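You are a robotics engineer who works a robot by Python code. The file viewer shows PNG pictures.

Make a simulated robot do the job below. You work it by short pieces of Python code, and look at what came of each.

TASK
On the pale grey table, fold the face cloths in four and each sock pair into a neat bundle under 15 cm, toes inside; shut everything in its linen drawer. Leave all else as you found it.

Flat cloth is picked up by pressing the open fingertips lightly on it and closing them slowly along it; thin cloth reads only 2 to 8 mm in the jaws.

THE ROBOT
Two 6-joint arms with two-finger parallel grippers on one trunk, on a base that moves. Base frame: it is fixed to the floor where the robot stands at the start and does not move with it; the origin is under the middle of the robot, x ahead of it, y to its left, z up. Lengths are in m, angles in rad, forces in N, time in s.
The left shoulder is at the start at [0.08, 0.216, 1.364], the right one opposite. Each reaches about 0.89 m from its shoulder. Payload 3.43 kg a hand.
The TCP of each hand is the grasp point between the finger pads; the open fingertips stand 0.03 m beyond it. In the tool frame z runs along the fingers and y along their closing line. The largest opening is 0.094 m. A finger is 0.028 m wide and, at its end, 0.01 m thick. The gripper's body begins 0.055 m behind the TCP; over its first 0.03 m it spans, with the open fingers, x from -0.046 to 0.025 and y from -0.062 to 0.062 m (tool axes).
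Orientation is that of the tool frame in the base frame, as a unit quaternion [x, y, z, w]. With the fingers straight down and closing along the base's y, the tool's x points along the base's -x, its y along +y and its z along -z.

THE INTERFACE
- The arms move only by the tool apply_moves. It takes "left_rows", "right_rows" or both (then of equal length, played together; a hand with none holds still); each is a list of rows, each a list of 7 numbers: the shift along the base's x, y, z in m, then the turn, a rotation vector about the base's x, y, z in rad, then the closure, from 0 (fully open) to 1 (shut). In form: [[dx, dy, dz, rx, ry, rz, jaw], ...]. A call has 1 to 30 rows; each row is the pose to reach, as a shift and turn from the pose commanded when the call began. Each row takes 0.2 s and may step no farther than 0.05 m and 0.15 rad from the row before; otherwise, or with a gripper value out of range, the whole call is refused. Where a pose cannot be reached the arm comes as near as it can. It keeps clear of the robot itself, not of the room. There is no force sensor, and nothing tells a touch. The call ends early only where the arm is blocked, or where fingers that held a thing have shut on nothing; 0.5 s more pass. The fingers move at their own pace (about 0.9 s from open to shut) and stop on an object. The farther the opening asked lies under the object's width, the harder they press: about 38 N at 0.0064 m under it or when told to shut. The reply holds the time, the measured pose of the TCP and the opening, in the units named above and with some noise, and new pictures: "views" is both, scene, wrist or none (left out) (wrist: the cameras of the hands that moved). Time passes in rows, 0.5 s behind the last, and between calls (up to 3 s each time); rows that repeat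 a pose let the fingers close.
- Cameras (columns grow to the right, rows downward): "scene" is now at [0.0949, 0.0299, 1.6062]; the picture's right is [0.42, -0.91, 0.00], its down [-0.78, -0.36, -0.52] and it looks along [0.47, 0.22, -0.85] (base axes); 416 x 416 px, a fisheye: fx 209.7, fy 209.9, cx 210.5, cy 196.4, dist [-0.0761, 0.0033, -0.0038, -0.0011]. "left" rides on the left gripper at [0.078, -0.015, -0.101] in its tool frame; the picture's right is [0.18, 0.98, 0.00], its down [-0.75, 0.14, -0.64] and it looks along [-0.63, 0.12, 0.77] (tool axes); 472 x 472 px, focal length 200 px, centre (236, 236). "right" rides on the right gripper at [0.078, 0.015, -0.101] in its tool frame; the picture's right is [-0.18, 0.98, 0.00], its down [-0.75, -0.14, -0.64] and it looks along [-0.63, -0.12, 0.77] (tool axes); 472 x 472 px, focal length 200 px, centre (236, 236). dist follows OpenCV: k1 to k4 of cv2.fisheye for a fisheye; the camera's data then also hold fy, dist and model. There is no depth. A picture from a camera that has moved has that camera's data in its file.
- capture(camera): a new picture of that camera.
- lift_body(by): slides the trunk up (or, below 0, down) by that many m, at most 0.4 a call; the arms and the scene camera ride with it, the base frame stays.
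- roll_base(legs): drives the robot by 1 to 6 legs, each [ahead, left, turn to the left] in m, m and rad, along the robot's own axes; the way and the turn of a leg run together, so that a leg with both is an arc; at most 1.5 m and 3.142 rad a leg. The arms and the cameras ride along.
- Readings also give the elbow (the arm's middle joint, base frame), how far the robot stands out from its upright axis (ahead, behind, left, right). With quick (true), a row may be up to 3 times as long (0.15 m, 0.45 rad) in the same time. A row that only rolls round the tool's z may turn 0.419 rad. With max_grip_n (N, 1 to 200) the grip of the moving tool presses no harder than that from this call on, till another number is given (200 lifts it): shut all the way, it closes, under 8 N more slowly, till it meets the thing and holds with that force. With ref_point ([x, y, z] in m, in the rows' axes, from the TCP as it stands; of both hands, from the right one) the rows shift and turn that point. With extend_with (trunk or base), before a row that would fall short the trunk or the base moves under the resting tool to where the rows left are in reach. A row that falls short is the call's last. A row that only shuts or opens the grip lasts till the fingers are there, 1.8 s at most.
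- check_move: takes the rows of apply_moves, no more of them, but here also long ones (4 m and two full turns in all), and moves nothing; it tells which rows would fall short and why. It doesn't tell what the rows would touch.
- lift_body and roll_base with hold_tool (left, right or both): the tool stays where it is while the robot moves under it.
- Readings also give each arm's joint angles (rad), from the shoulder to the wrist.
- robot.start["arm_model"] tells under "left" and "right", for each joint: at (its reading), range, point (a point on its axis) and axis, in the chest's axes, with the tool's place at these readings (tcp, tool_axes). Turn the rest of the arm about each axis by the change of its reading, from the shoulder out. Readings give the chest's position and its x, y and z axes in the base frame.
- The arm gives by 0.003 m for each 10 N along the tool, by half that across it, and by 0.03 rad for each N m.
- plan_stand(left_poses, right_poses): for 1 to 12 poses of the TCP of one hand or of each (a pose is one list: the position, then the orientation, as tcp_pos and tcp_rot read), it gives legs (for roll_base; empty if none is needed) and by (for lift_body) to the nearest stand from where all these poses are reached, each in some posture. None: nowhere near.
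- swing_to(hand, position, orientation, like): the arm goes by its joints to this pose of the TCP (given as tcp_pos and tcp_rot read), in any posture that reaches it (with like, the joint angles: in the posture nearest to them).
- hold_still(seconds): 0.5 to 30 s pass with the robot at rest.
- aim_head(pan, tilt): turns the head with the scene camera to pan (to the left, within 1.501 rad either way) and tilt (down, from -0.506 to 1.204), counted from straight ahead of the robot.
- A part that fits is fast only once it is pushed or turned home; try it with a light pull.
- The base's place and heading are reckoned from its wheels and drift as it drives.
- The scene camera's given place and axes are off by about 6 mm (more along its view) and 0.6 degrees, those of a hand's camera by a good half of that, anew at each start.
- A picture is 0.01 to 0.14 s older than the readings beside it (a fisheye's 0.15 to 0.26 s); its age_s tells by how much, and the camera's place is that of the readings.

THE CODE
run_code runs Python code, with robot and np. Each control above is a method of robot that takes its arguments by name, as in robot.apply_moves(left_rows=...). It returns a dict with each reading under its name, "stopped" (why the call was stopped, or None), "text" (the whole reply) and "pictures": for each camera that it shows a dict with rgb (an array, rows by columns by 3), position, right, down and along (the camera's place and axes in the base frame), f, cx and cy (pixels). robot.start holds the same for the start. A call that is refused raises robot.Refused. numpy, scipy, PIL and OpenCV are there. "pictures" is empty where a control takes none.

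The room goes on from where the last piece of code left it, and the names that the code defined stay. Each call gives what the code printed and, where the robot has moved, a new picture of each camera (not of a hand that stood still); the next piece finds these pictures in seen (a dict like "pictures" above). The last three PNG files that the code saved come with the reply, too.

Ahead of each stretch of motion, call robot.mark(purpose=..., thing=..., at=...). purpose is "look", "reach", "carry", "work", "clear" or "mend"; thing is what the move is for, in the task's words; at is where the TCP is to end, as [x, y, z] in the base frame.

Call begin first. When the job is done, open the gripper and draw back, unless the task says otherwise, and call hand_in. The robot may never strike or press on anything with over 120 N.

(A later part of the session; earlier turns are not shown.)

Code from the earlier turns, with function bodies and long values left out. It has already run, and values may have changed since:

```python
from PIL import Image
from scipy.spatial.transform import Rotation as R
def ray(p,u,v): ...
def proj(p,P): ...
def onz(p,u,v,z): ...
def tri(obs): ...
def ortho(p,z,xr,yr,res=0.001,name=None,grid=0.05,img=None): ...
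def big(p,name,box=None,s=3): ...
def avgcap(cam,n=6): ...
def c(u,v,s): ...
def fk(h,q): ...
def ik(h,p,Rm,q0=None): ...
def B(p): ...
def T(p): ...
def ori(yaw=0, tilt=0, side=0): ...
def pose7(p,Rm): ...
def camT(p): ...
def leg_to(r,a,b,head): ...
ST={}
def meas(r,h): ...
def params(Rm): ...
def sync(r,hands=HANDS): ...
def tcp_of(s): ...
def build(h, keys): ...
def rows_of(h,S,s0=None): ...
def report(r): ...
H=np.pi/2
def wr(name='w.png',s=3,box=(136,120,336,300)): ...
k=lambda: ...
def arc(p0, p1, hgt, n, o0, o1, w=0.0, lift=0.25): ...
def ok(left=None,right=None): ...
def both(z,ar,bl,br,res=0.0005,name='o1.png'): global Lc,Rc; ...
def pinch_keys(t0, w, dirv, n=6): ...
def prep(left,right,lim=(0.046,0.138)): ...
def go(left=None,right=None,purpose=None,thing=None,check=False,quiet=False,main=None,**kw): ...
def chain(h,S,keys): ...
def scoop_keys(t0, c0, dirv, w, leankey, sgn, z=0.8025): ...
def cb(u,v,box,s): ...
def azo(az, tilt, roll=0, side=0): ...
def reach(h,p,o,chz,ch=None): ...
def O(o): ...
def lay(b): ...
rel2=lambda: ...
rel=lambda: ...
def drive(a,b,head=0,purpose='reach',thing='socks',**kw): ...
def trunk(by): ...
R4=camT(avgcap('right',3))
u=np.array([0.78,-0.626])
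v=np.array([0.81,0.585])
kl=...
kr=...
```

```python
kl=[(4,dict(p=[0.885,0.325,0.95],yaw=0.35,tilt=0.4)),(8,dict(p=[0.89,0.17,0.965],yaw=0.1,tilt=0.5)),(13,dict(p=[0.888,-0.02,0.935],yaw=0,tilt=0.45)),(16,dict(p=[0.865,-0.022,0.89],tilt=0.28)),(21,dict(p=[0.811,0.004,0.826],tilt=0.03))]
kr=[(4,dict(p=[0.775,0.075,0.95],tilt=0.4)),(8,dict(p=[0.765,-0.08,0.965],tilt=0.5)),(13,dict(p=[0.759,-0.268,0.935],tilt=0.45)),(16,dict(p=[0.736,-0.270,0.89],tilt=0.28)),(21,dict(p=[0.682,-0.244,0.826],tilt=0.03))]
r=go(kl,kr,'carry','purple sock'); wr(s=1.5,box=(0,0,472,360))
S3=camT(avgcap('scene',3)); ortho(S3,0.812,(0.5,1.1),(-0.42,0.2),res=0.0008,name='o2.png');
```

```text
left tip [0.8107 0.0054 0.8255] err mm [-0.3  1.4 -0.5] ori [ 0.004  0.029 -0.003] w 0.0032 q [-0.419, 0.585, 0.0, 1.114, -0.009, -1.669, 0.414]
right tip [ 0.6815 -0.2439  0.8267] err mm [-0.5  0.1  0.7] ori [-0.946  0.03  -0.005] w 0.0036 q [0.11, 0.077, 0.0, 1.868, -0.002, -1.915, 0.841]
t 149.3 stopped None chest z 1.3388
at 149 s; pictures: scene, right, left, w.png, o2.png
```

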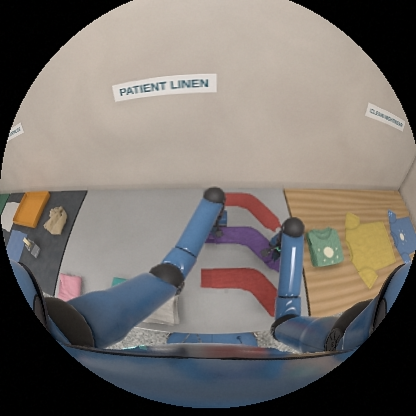

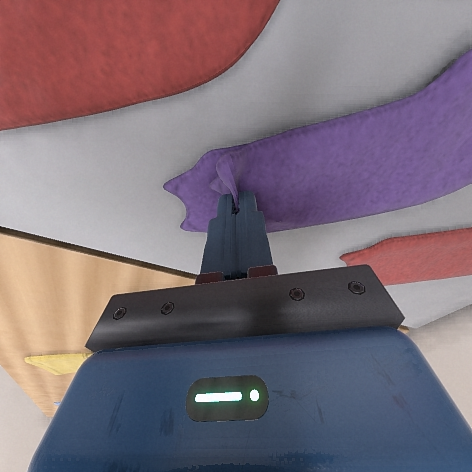

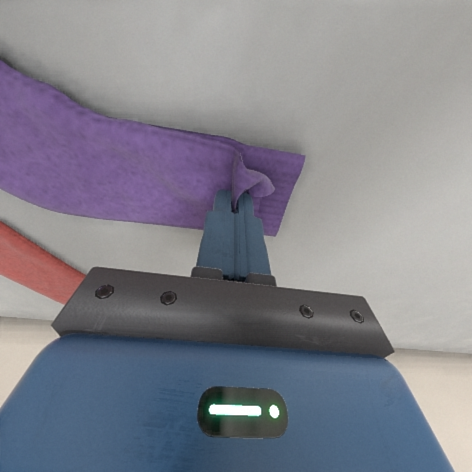

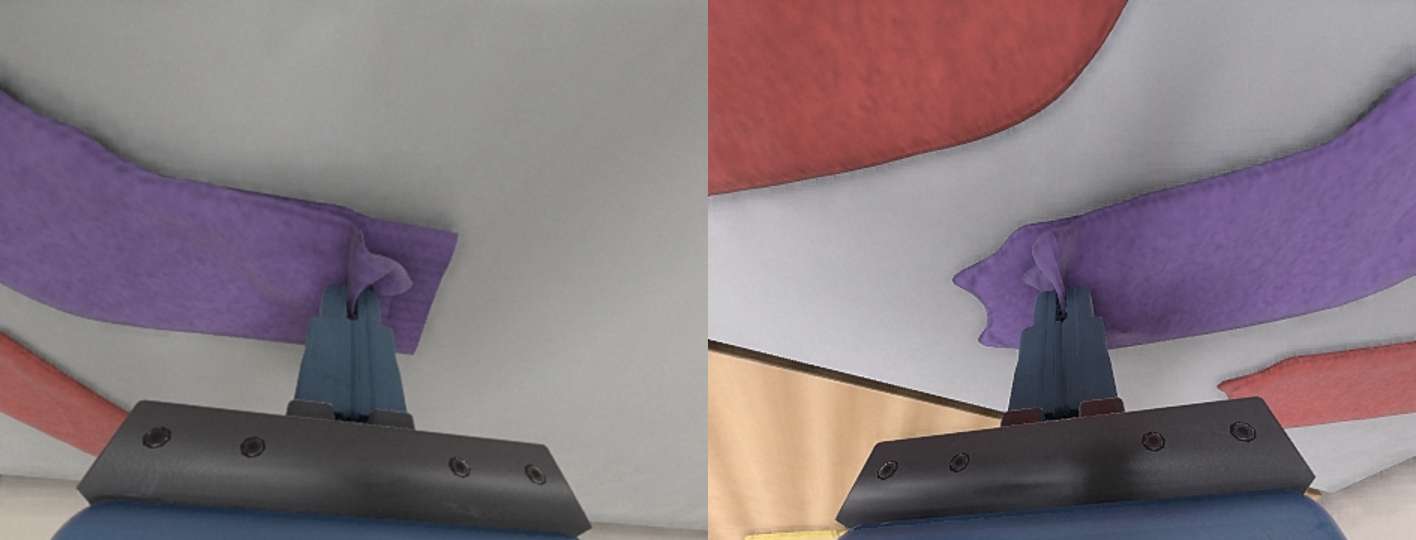

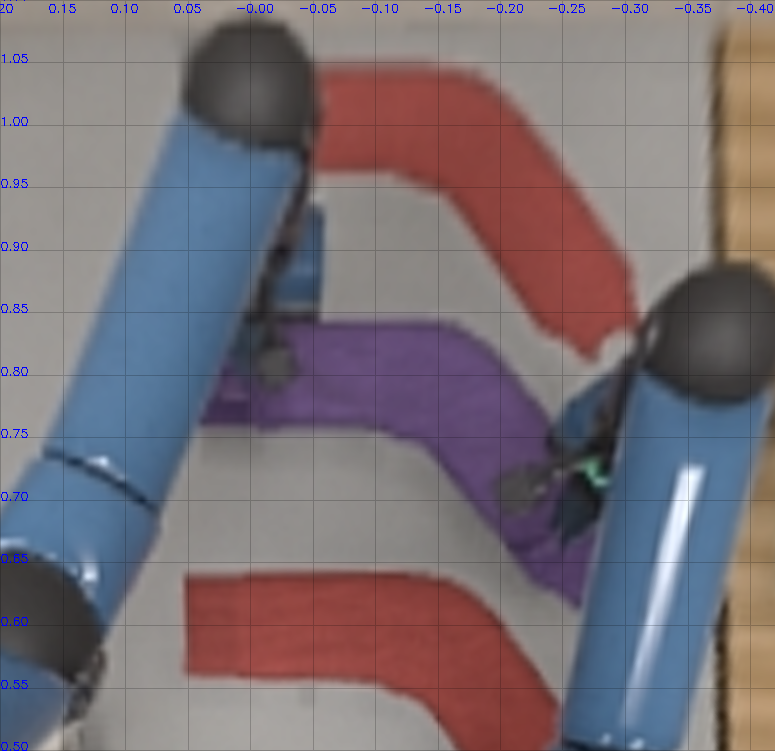

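```python
kl=[(3,dict(w=0.045,d=[0,0.018,-0.002])),(5,dict(d=[0,0.014,0.02])),(9,dict(p=[0.91,0.03,0.90],tilt=0.35)),(14,dict(p=[1.01,0.016,0.915],**O(azo(-0.12,0.68))))]
kr=[(3,dict(w=0.045,d=[-0.015,-0.0105,-0.002])),(5,dict(d=[-0.011,-0.008,0.02],tilt=0.1)),(9,dict(p=[0.74,-0.265,0.895],tilt=0.2)),(14,dict(p=[0.862,-0.263,0.915],tilt=0.0))]
r=go(kl,kr,'reach','red sock')
r=trunk(-0.068)
both(0.809,(0.72,1.08),(-0.12,0.14),(-0.38,-0.1))
```

```text
left tip [1.0094 0.0169 0.9138] err mm [-0.6  0.9 -1.2] ori [-0.149  0.67  -0.09 ] w 0.0452 q [-0.339, 0.761, 0.0, 0.913, -0.159, -1.014, 0.251]
right tip [ 0.8622 -0.2626  0.9154] err mm [0.2 0.4 0.4] ori [-0.946  0.004  0.001] w 0.0454 q [0.112, 0.66, 0.0, 1.265, 0.002, -1.923, 0.841]
t 153.3 stopped None chest z 1.3388
left tip [1.0099 0.0169 0.8465] err mm [-0.1  0.9  0.3] ori [-0.149  0.67  -0.09 ] w 0.0452 q [-0.339, 0.763, 0.0, 0.913, -0.159, -1.016, 0.25]
right tip [ 0.8622 -0.2629  0.8482] err mm [0.2 0.1 2. ] ori [-0.946  0.004  0.001] w 0.0454 q [0.113, 0.66, 0.0, 1.271, 0.002, -1.927, 0.841]
t 154.7 stopped None chest z 1.27
at 155 s; pictures: scene, right, left, o1.png
```

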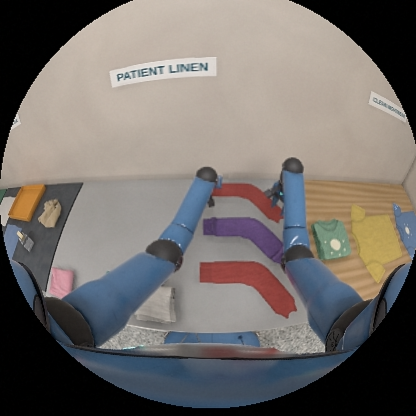

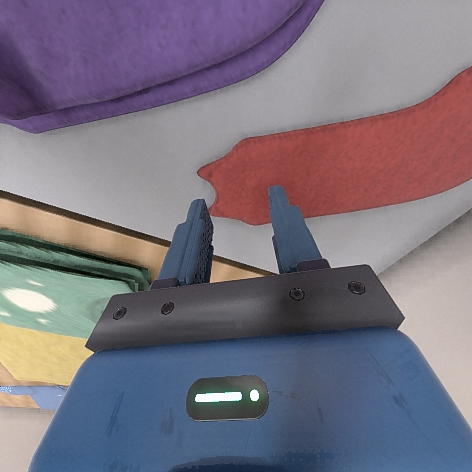

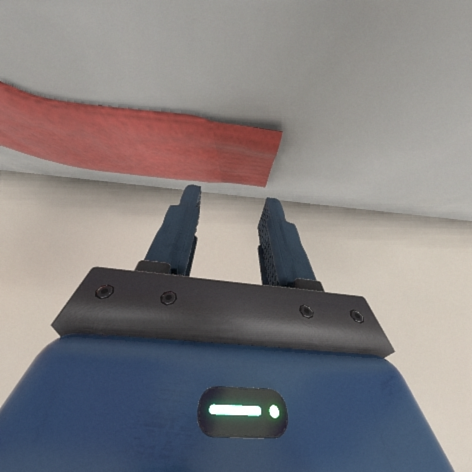

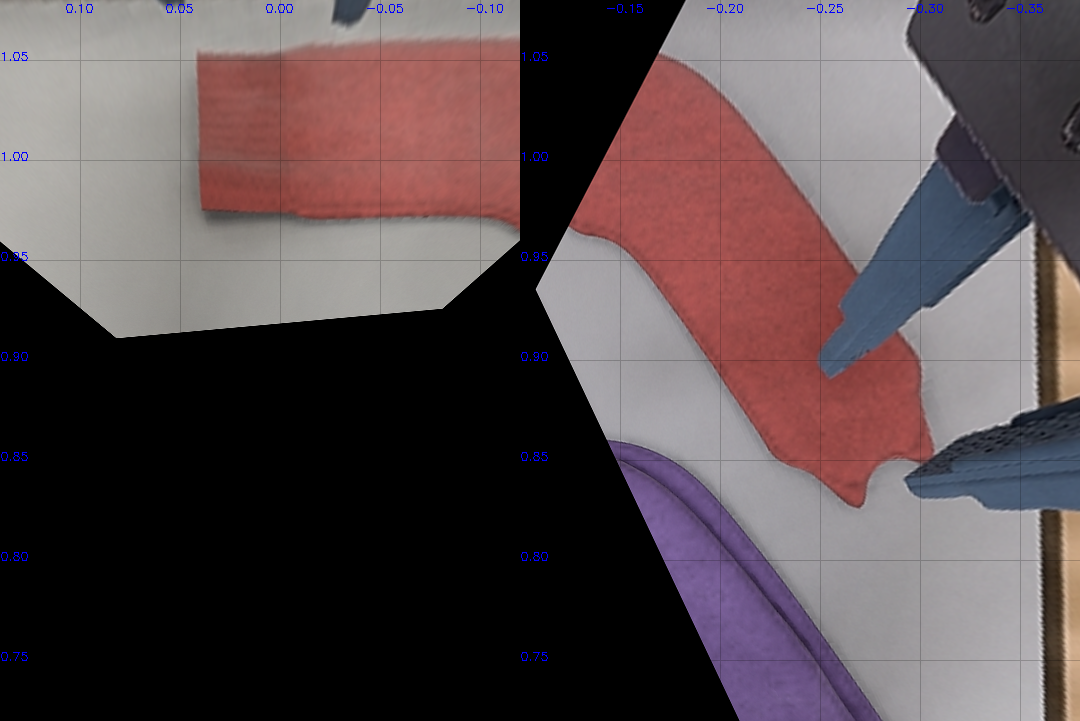

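```python
v=np.array([0.82,0.57])
kl=[(2,dict(p=[1.024,0.0105,0.828])),(4,dict(z=0.811)),(5,{})]+pinch_keys(5,0.045,[-0.05,-1])+[(17,dict(d=[-0.02,0,0.04]))]
kr=[(2,dict(p=[0.8707,-0.265,0.822],yaw=-0.96)),(4,dict(z=0.8025)),(5,{})]+pinch_keys(5,0.045,v)+[(17,dict(d=[-0.01,0,0.048],tilt=0.08))]
r=go(kl,kr,'reach','red sock'); wr(s=1.5,box=(0,0,472,360))
assert r['left_width']>0.002 and r['right_width']>0.002
robot.mark(purpose='carry',thing='red sock',at=[float(x) for x in B([0.88,-0.25,1.03])])
r=trunk(0.15)
```

```text
left tip [ 1.002  -0.0082  0.8523] err mm [-1.   0.8  1.3] ori [-0.148  0.673 -0.091] w 0.0034 q [-0.382, 0.766, 0.0, 0.925, -0.188, -1.037, 0.298]
right tip [ 0.8761 -0.2534  0.852 ] err mm [-0.5  0.5  1.5] ori [-0.956  0.078  0.002] w 0.0026 q [0.096, 0.649, 0.0, 1.3, 0.009, -1.871, 0.869]
t 159.2 stopped None chest z 1.27
left tip [ 1.0023 -0.0081  1.0008] err mm [-0.8  0.9  0. ] ori [-0.15   0.673 -0.092] w 0.0034 q [-0.382, 0.766, 0.0, 0.922, -0.188, -1.033, 0.298]
right tip [ 0.876  -0.2531  1.0013] err mm [-0.6  0.8  1. ] ori [-0.956  0.078  0.002] w 0.0026 q [0.096, 0.648, 0.0, 1.302, 0.009, -1.871, 0.869]
t 161.8 stopped None chest z 1.4198
at 162 s; pictures: scene, right, left, w.png
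```

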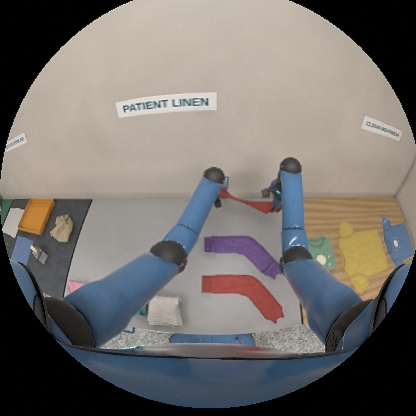

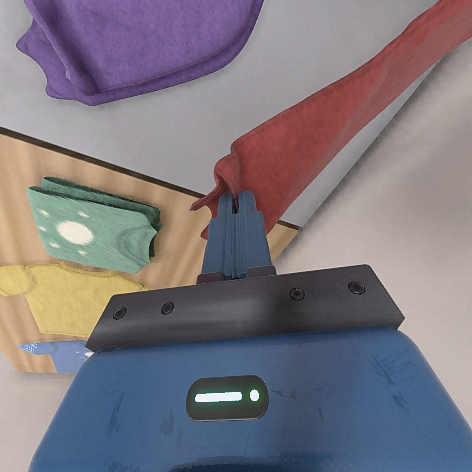

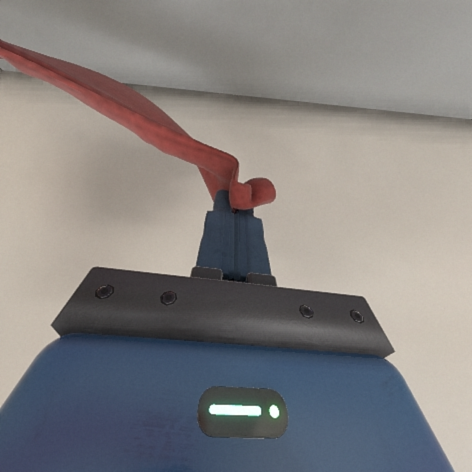

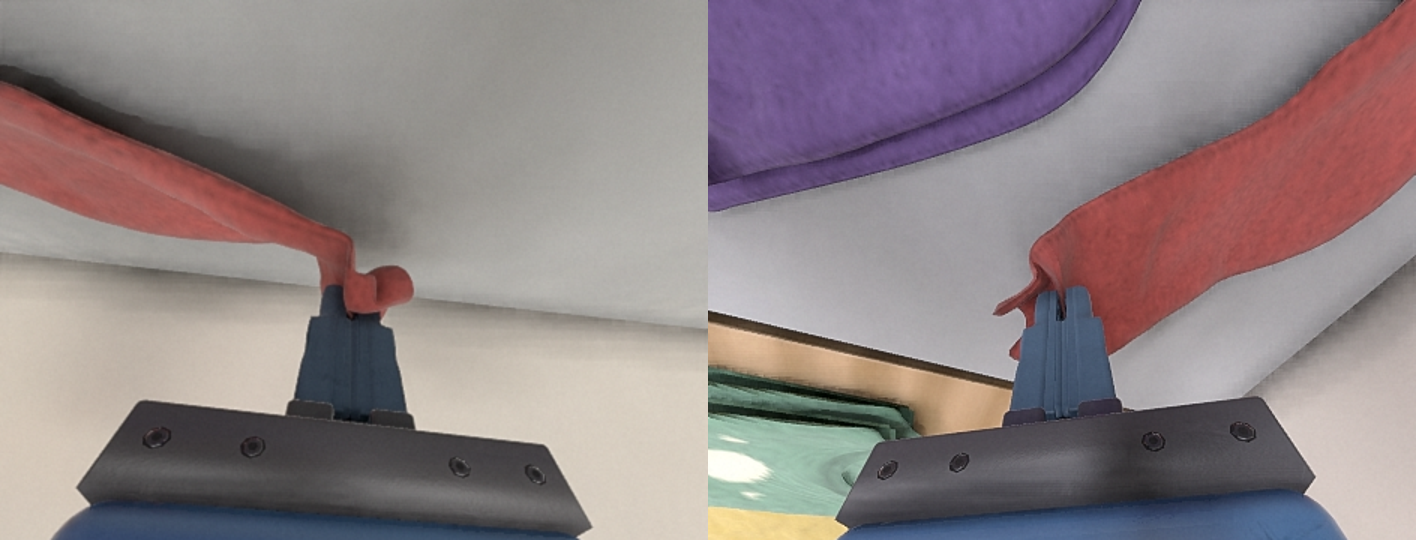

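```python
S5=camT(avgcap('scene',6)); S5['position']=S5['position']+[0.009,0.010,0]
ortho(S5,0.809,(0.35,0.92),(-0.38,0.15),res=0.0006,name='o2.png');
kl=[(5,dict(p=[0.84,-0.015,0.995])),(10,dict(p=[0.70,-0.018,0.935],**O(azo(-0.05,0.6)))),(13,dict(p=[0.675,-0.016,0.89])),(18,dict(p=[0.624,0.009,0.832],**O(azo(0,0.55))))]
kr=[(5,dict(p=[0.705,-0.26,0.995],tilt=0.45)),(10,dict(p=[0.55,-0.258,0.935],tilt=0.3)),(13,dict(p=[0.525,-0.26,0.89],tilt=0.15)),(18,dict(p=[0.473,-0.234,0.826],tilt=0.0))]
go(kl,kr,check=True)
```

```text
18 rows; every row is in reach
at 162 s; pictures: scene, o2.png
```

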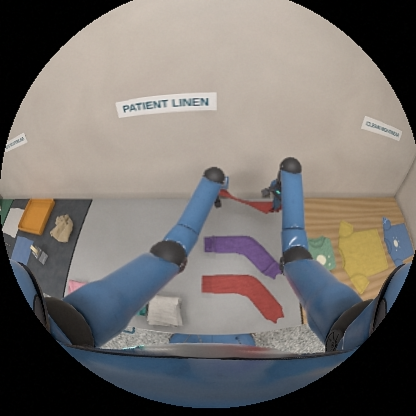

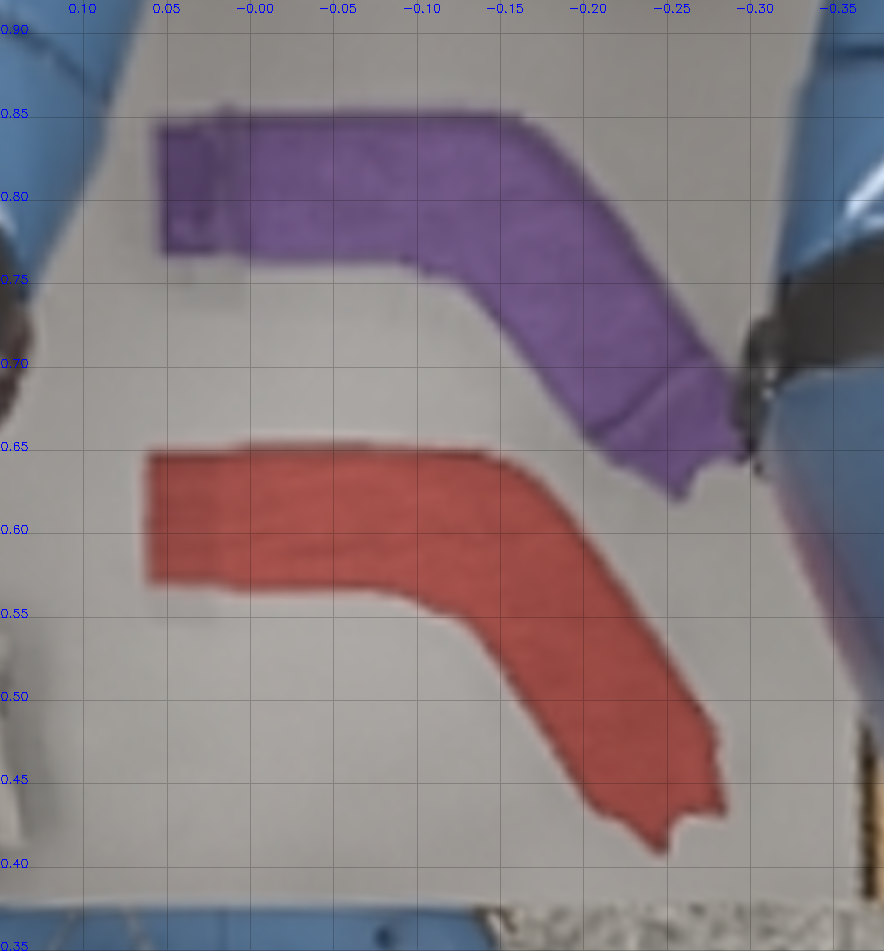

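```python
kl=[(5,dict(p=[0.84,-0.015,0.995])),(10,dict(p=[0.70,-0.018,0.935],**O(azo(-0.05,0.6)))),(13,dict(p=[0.675,-0.016,0.89])),(17,dict(p=[0.627,0.009,0.836],**O(azo(0,0.55)))),(19,dict(p=[0.623,0.011,0.817])),(20,dict(w=0.012,d=[0,0.003,0])),(24,dict(w=0.045,d=[0,0.017,0])),(26,dict(d=[0,0.004,0.02])),(30,dict(d=[0.02,0.03,0.06],tilt=0.3))]
kr=[(5,dict(p=[0.705,-0.26,0.995],tilt=0.45)),(10,dict(p=[0.55,-0.258,0.935],tilt=0.3)),(13,dict(p=[0.525,-0.26,0.89],tilt=0.15)),(17,dict(p=[0.474,-0.234,0.829],tilt=0.0)),(19,dict(p=[0.470,-0.232,0.8095])),(20,dict(w=0.012,d=[-0.0025,-0.0017,0])),(24,dict(w=0.045,d=[-0.014,-0.0094,0])),(26,dict(d=[-0.003,-0.002,0.02])),(30,dict(d=[0.01,-0.005,0.045]))]
r=go(kl,kr,'carry','red sock')
wr(s=1.5,box=(0,0,472,360))
Image.fromarray(np.hstack([ortho(camT(avgcap('left',2)),0.812,(0.5,0.9),(-0.2,0.15),res=0.0005),ortho(camT(avgcap('right',2)),0.812,(0.35,0.75),(-0.36,-0.05),res=0.0005)])).save('o1.png')
```

```text
left tip [0.6427 0.0659 0.8979] err mm [-0.3  0.9  0.9] ori [-0.001  0.297 -0.006] w 0.0452 q [-0.536, -0.089, 0.0, 1.988, -0.145, -1.637, 0.499]
right tip [ 0.46   -0.2492  0.8765] err mm [-0.5  0.9  2. ] ori [-0.959 -0.004 -0.005] w 0.0445 q [0.279, -0.543, 0.0, 2.297, -0.003, -1.754, 0.686]
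t 168.7 stopped None chest z 1.4198
at 169 s; pictures: scene, right, left, w.png, o1.png
```

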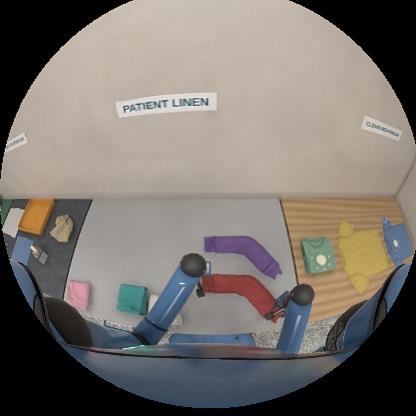

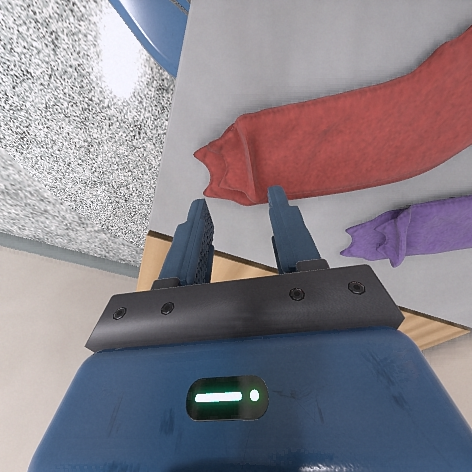

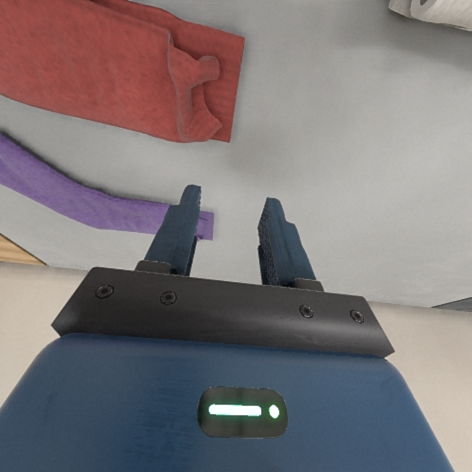

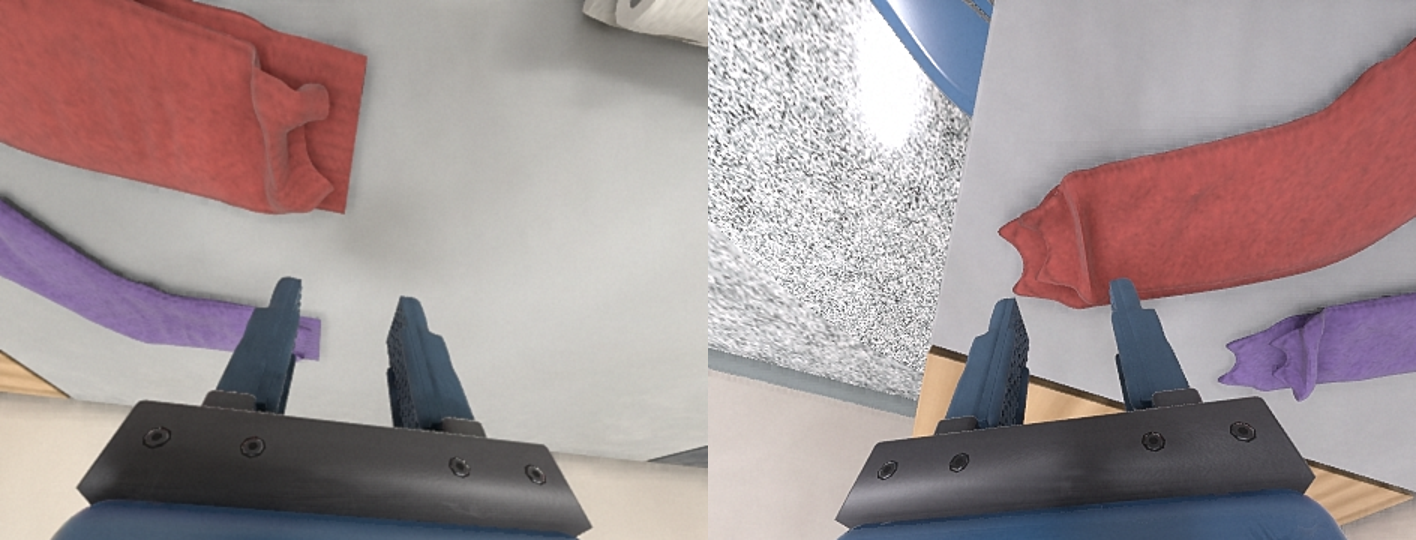

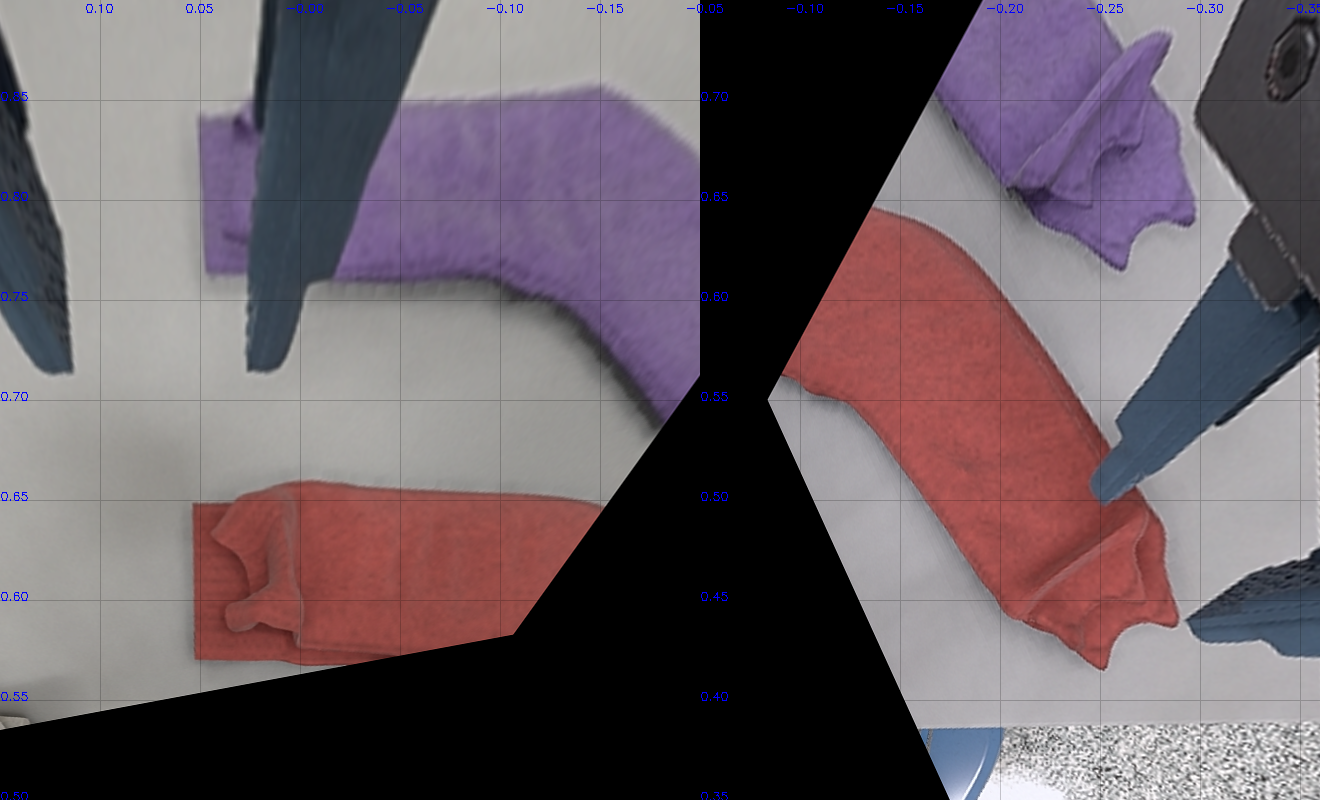

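```python
def scoop2(t0,edge,az,w,roll,z=0.8025,th=0.006,tilt0=None):
    # edge: where the outer finger's pad starts; az: direction into the cloth; returns keys from touch-down to shut
    dv=np.array([np.cos(az),np.sin(az)]); inner=np.array(edge)+dv*w; ks=[]
    for dt,ww,wa in [(0,w,w),(1,w-0.004,w-0.003),(5,(w+0.014)/2,(w+0.014)/2),(8,0.018,0.018),(9,0.0,0.013),(11,0.0,0.009)]:
        ln=min(0.27,np.arcsin(min(0.9,th/(wa+0.01))))
        ks.append((t0+dt,dict(p=[*(inner-dv*wa/2),z+th/2-0.003],w=ww,**O(azo(az,ln,roll)))))
    return ks
def hover(k,t,dz): d=dict(k[1]); d['p']=[d['p'][0],d['p'][1],d['p'][2]+dz]; return (t,d)
AZF=0.59
sr=scoop2(8,[0.429,-0.267],AZF,0.064,-H); sl=scoop2(8,[0.611,0.059],-H,0.066,H)
r=go([hover(sl[0],5,0.035)]+sl,[hover(sr[0],5,0.035)]+sr,'reach','red sock pair',main='right')
wr(s=2,box=(60,60,410,320))
```

```text
Traceback (most recent call last):
  File "code61", line 12, in <module>
    r=go([hover(sl[0],5,0.035)]+sl,[hover(sr[0],5,0.035)]+sr,'reach','red sock pair',main='right')
  File "code24", line 23, in go
    if 'every row is in reach' not in t and not kw.pop('force',False): raise Exception(t)
                                                                       ^^^^^^^^^^^^^^^^^^
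Exception: right hand would fall short: row 1, 2, 3, 4, 5, 6, 7, 8, 9, 10, 11, 12, 13, 14, 15, 16, 17, 18, 19 (row 1: the arm would meet the robot's body; short by 0.004 m and 0.017 rad; no clear posture reaches the last pose from here; it does with the base -0.1 m ahead and 0.0 to the left; it does with the tool turned by [-0.052, 0.262, 0.0] rad about the base axes; with extend_with the robot looks for a place from which the rows are in reach)
at 169 s; pictures: scene
```

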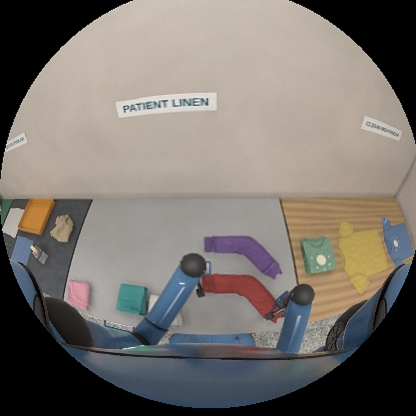

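```python
AZF=0.605
sr=scoop2(10,[0.630,-0.277],AZF,0.078,-H); sl=scoop2(10,[0.807,0.055],-H,0.062,H)
r=go([(3,dict(p=[0.72,0.045,0.89])),hover(sl[0],7,0.04)]+sl,[(3,dict(p=[0.55,-0.25,0.885],w=0.07)),hover(sr[0],7,0.045)]+sr,'reach','purple sock pair',main='right')
wr(s=2,box=(60,60,410,320))
```

```text
left tip [ 8.063e-01 -8.000e-04  8.046e-01] err mm [-0.7  1.7  2.1] ori [ 0.001  0.001 -0.267] w 0.0082 q [-0.325, 0.593, 0.0, 0.745, 0.265, -1.265, 0.246]
right tip [ 0.6897 -0.2346  0.8046] err mm [-0.7  0.6  2.1] ori [-0.949  0.217  0.152] w 0.006 q [0.199, -0.035, 0.0, 1.644, 0.188, -1.422, 0.764]
t 173.7 stopped None chest z 1.4199
at 174 s; pictures: scene, right, left, w.png
```

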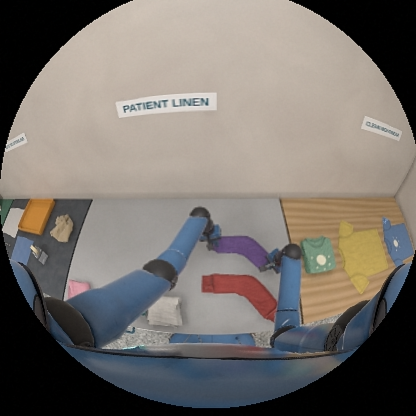

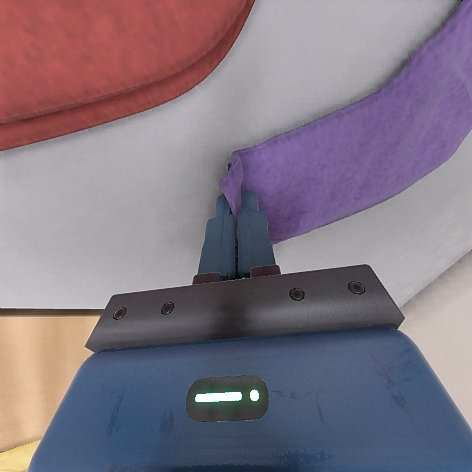

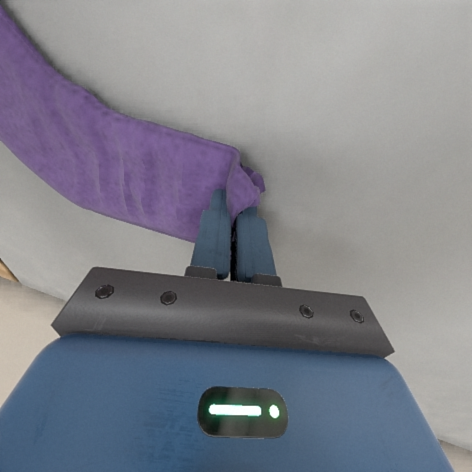

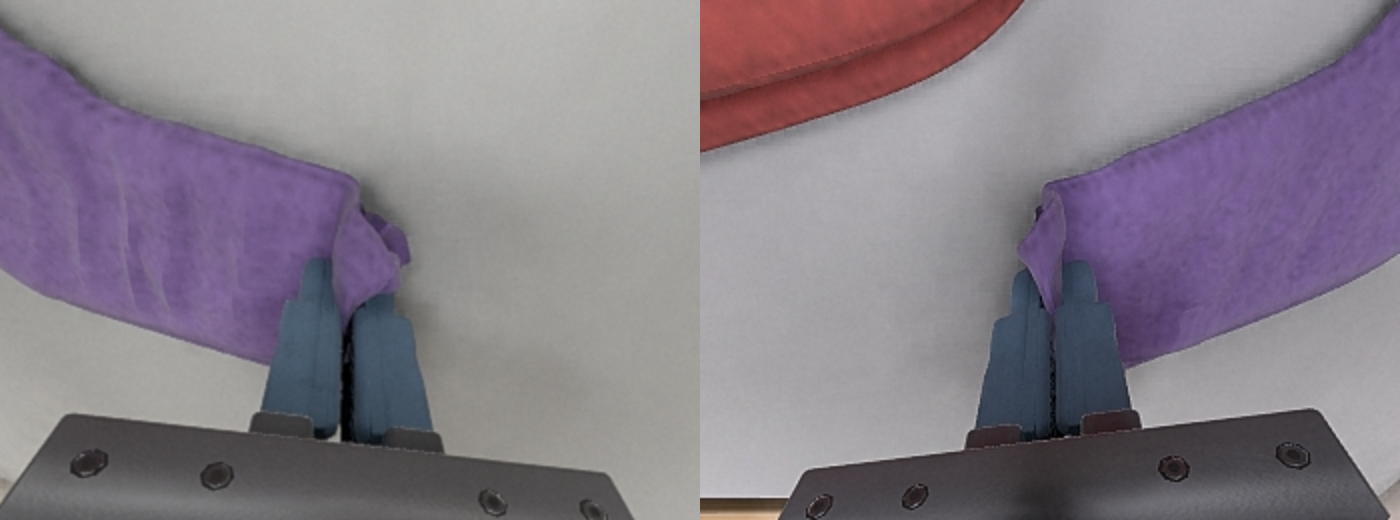

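```python
Sr=arc(ST['right'][:3],[0.785,-0.169,0.826],0.045,10,ST['right'][3:6],azo(AZF,-0.25,-H),lift=0.5)
r=go(None,Sr,'work','fold the purple toes in')
wr(s=2,box=(60,60,410,320))
```

```text
left tip [ 0.8063 -0.0009  0.8045] err mm [-0.7  1.6  2. ] ori [ 0.001  0.001 -0.267] w 0.0082 q [-0.325, 0.593, 0.0, 0.745, 0.265, -1.265, 0.246]
right tip [ 0.7845 -0.1683  0.827 ] err mm [-0.5  0.7  1. ] ori [-0.949 -0.202 -0.15 ] w 0.0058 q [-0.124, 0.562, 0.0, 0.878, -0.119, -1.662, 1.098]
t 176.2 stopped None chest z 1.4198
at 177 s; pictures: scene, right, w.png
```

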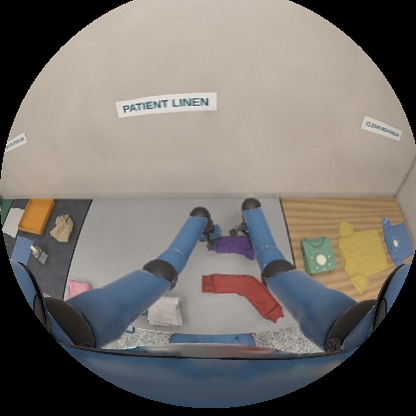

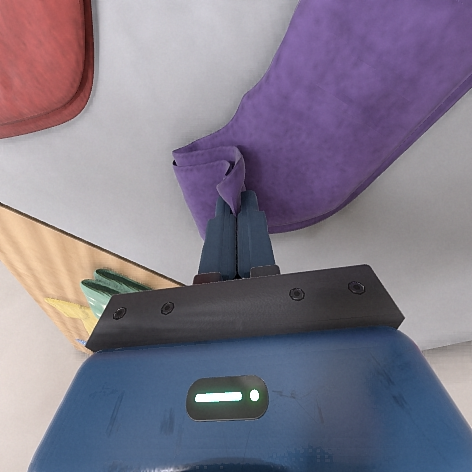

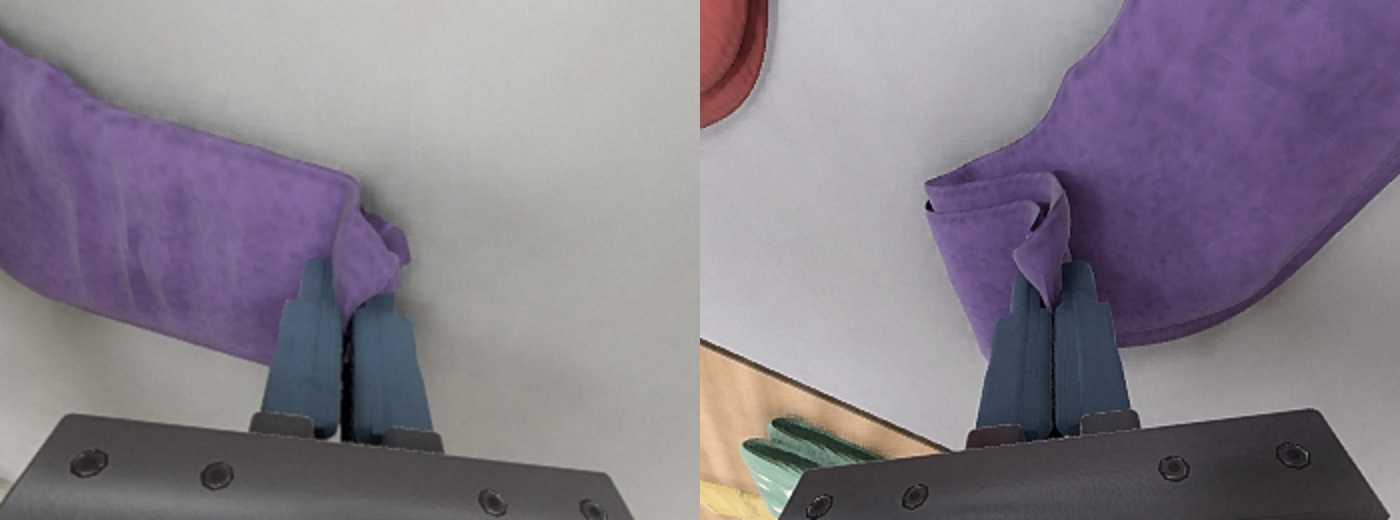

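```python
kr=[(2,dict(w=0.024)),(3,dict(d=[0.002,0.001,0.004])),(6,dict(d=[0.008,0.005,0.05])),(11,dict(p=[0.69,-0.25,0.885],w=0.065,**O(azo(AZF,0.1,-H))))]
r=go(None,kr,'clear','purple sock pair')
Rd=camT(avgcap('right',2)); big(Rd,'r0.png',box=(140,60,420,300),s=3.5)
ortho(Rd,0.815,(0.65,0.9),(-0.3,0.0),res=0.0004,name='o1.png');
```

```text
left tip [ 0.8062 -0.0011  0.8046] err mm [-0.8  1.4  2.1] ori [ 0.001  0.001 -0.267] w 0.0082 q [-0.325, 0.592, 0.0, 0.749, 0.265, -1.267, 0.248]
right tip [ 0.6893 -0.2495  0.8864] err mm [-0.7  0.5  1.4] ori [-0.965  0.082  0.056] w 0.0653 q [0.164, 0.058, 0.0, 1.819, 0.07, -1.801, 0.827]
t 180.3 stopped None chest z 1.4198
at 180 s; pictures: scene, right, r0.png, o1.png
```

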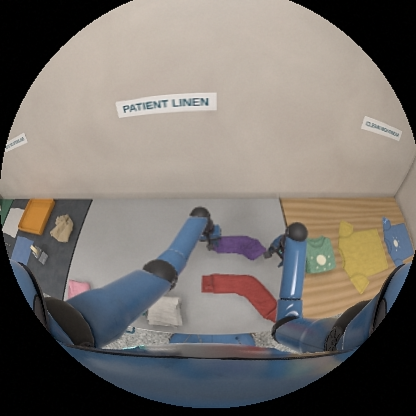

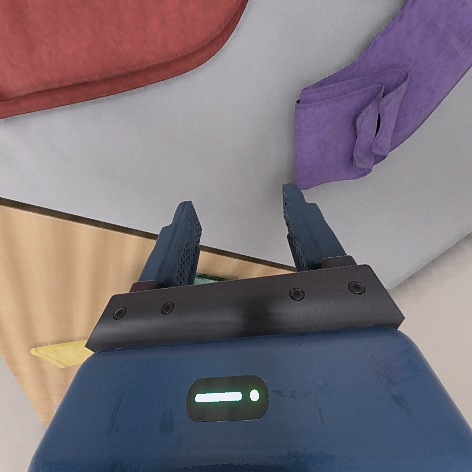

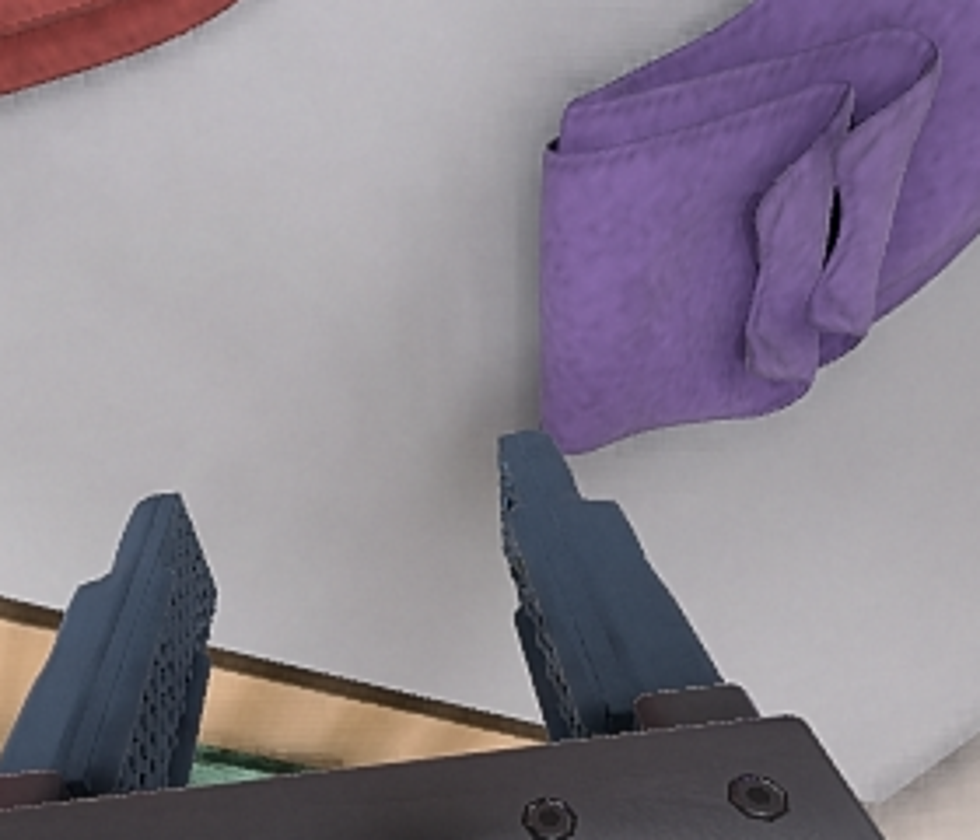

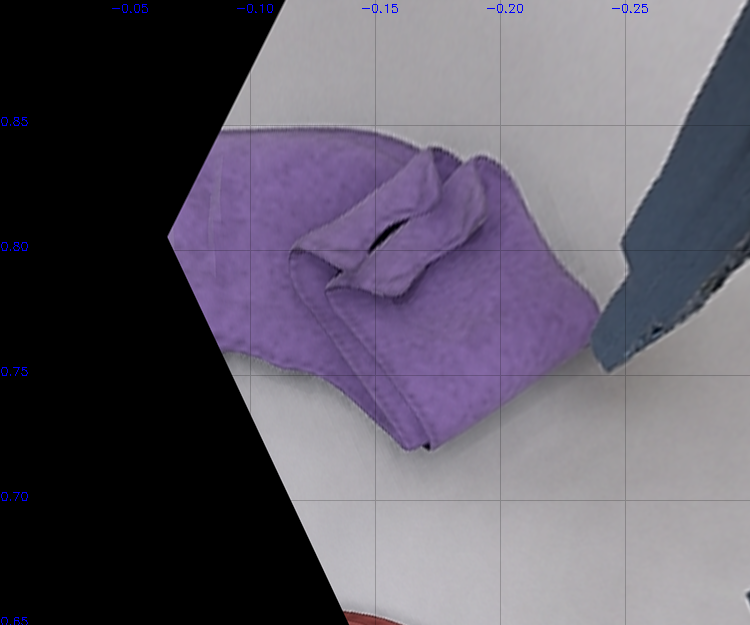

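```python
def comb(az,lean,roll,cross=0):
    # lean toward az; cross: extra lean of the fingers toward az+90deg
    return params(R.from_rotvec([0,0,az]).as_matrix()@R.from_rotvec([cross,0,0]).as_matrix()@ori(roll,lean,0))
AZB=AZF-np.pi
for chz in [1.42,1.36,1.33]:
    print(chz,[reach('left',p,o,chz)[1] for p,o in [([0.806,-0.12,0.895],comb(-2.0,0.1,H,0.2)),([0.733,-0.217,0.84],comb(-2.4,0.0,H,0.3)),([0.765,-0.188,0.835],comb(-2.4,0.5,H,0.3)),([0.765,-0.188,0.835],comb(-2.3,0.5,H,0.4)),([0.765,-0.188,0.835],comb(-2.45,0.3,H,0.25))]])
print(comb(-2.4,0.0,H,0.3),ST['left'])
```

```text
1.42 [np.float64(0.0), np.float64(0.0), np.float64(0.0139), np.float64(0.0), np.float64(0.0041)]
1.36 [np.float64(0.0), np.float64(0.0), np.float64(0.0), np.float64(0.0), np.float64(0.0)]
1.33 [np.float64(0.0), np.float64(0.0), np.float64(0.0), np.float64(0.0), np.float64(0.0)]
[-0.85190863  0.20096298 -0.22426558] [ 0.807  -0.0025  0.8025  0.      0.     -0.27    0.    ]
at 180 s; pictures: none, as the robot has not moved
```

```python
kl=[(2,dict(p=[0.807,-0.012,0.828])),(5,dict(p=[0.807,-0.06,0.875],**O(comb(-1.75,0.2,H,0.1)))),(8,dict(p=[0.798,-0.13,0.895],**O(comb(-2.0,0.1,H,0.2)))),(11,dict(p=[0.762,-0.19,0.872],**O(comb(-2.3,0.05,H,0.28)))),(14,dict(p=[0.733,-0.217,0.842],**O(comb(-2.4,0.0,H,0.3))))]
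kr=[(4,dict(p=[0.62,-0.30,0.905])),(9,dict(p=[0.53,-0.32,0.91]))]
r=go(kl,kr,'work','wrap the purple legs over the toes')
Ld=camT(avgcap('left',2)); Rd=camT(avgcap('right',2)); big(Ld,'l0.png',box=(100,60,380,300),s=3.5); big(Rd,'r0.png',box=(272,100,472,330),s=4)
S5=camT(avgcap('scene',4)); big(S5,'s1.png',box=(215,215,295,285),s=10)
```

```text
left tip [ 0.7322 -0.2159  0.8425] err mm [-0.8  1.1  0.5] ori [-0.848  0.197 -0.22 ] w 0.0078 q [-0.799, 0.623, 0.0, 0.813, 0.014, -1.14, -0.038]
right tip [ 0.5294 -0.3195  0.9114] err mm [-0.6  0.5  1.4] ori [-0.965  0.082  0.056] w 0.0653 q [0.562, -0.281, 0.0, 2.232, 0.096, -1.909, 0.447]
t 184.3 stopped None chest z 1.4198
at 188 s; pictures: scene, right, left, l0.png, r0.png, s1.png
```

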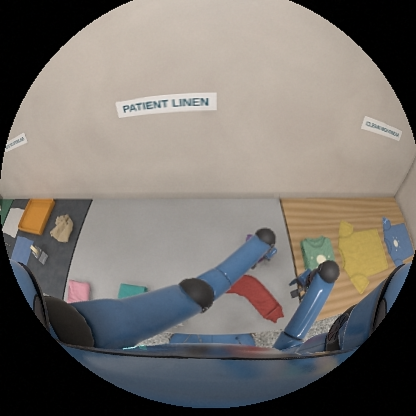

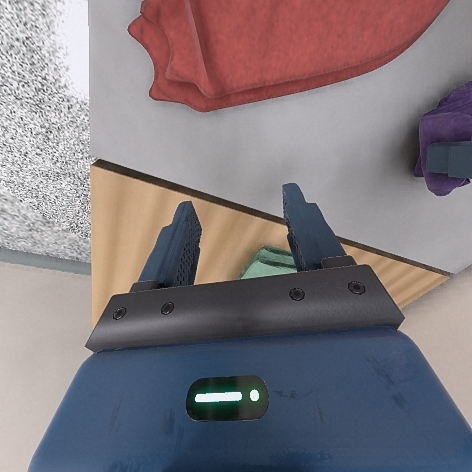

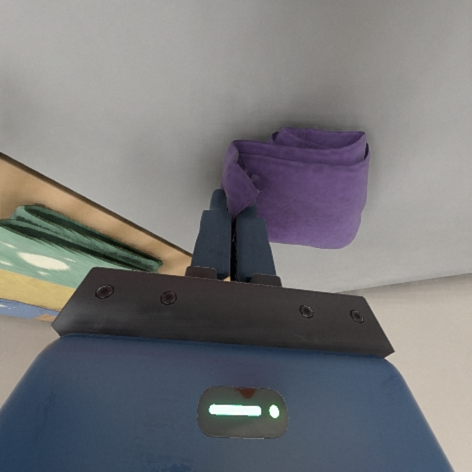

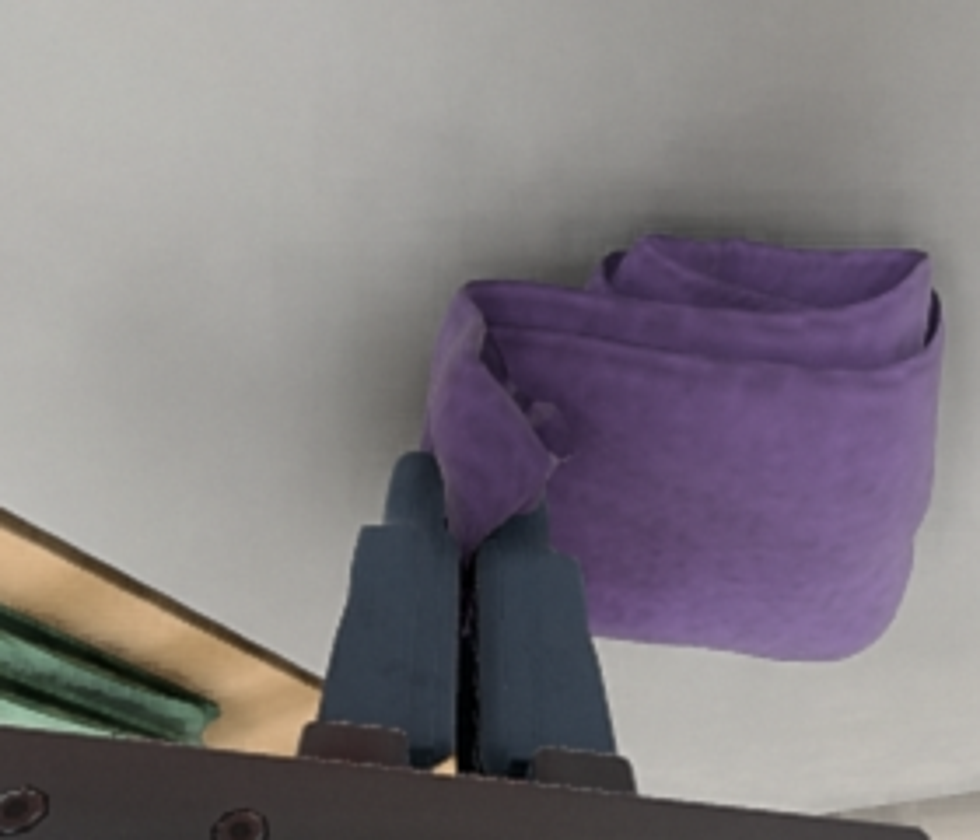

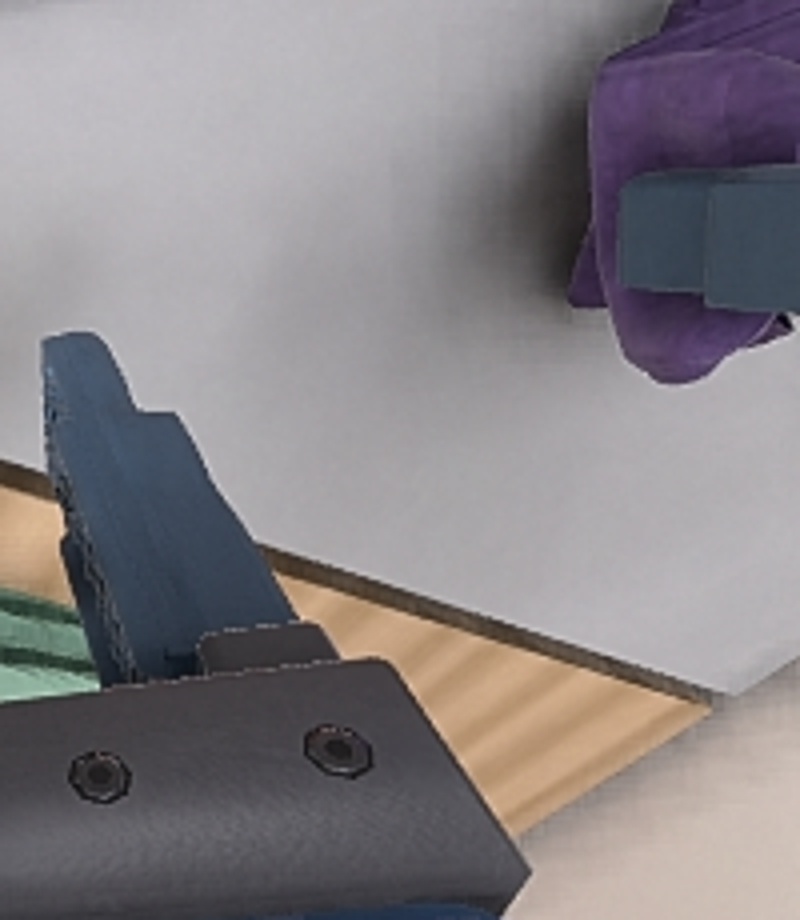

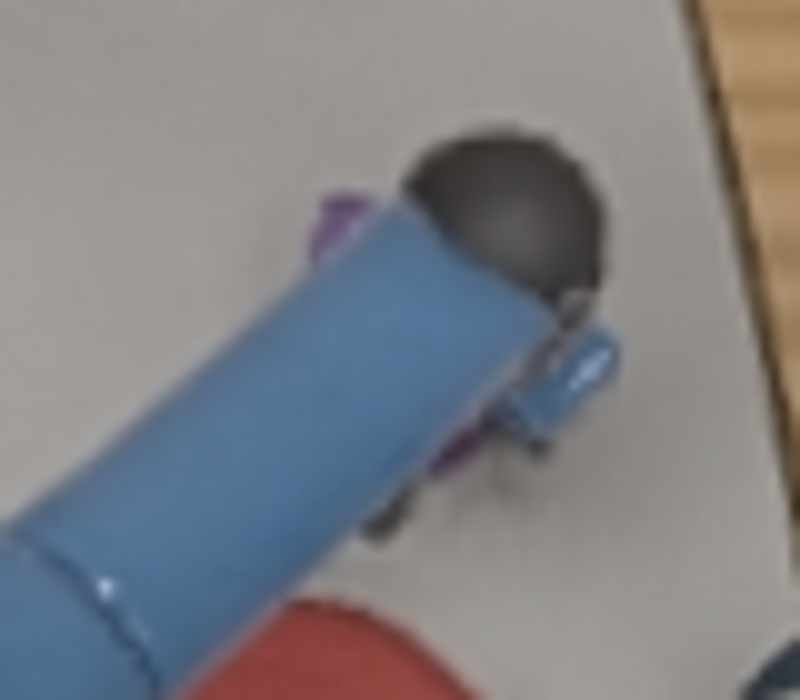

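```python
ortho(Ld,0.826,(0.66,0.92),(-0.3,-0.02),res=0.0004,name='o2.png')
kl=[(2,dict(p=[0.743,-0.208,0.853],**O(comb(-2.37,0.15,H,0.33)))),(5,dict(p=[0.768,-0.186,0.843],**O(comb(-2.3,0.48,H,0.4)))),(6,{}),(8,dict(w=0.026,d=[0,0,0.003])),(11,dict(d=[0.022,0.024,0.004],**O(comb(-2.25,0.42,H,0.45)))),(13,dict(d=[0.008,0.012,0.025])),(19,dict(p=[0.77,-0.12,0.915],w=0.05,**O(comb(-2.2,0.1,H,0.25))))]
r=go(kl,None,'work','turn the purple cuffs back on top')
Ld=camT(avgcap('left',2)); Rd=camT(avgcap('right',2)); big(Ld,'l0.png',box=(60,40,340,280),s=3.5)
Image.fromarray(np.hstack([ortho(Ld,0.826,(0.66,0.92),(-0.3,-0.02),res=0.0004),ortho(Rd,0.826,(0.66,0.92),(-0.3,-0.02),res=0.0004)])).save('o1.png')
```

```text
left tip [ 0.7696 -0.1187  0.916 ] err mm [-0.4  1.3  1. ] ori [-0.655  0.144 -0.23 ] w 0.0496 q [-0.597, 0.503, 0.0, 1.253, 0.11, -1.51, -0.042]
right tip [ 0.5289 -0.3201  0.9115] err mm [-1.1 -0.1  1.5] ori [-0.965  0.082  0.056] w 0.0653 q [0.564, -0.281, 0.0, 2.234, 0.096, -1.909, 0.445]
t 195.2 stopped None chest z 1.4198
at 195 s; pictures: scene, left, o2.png, l0.png, o1.png
```

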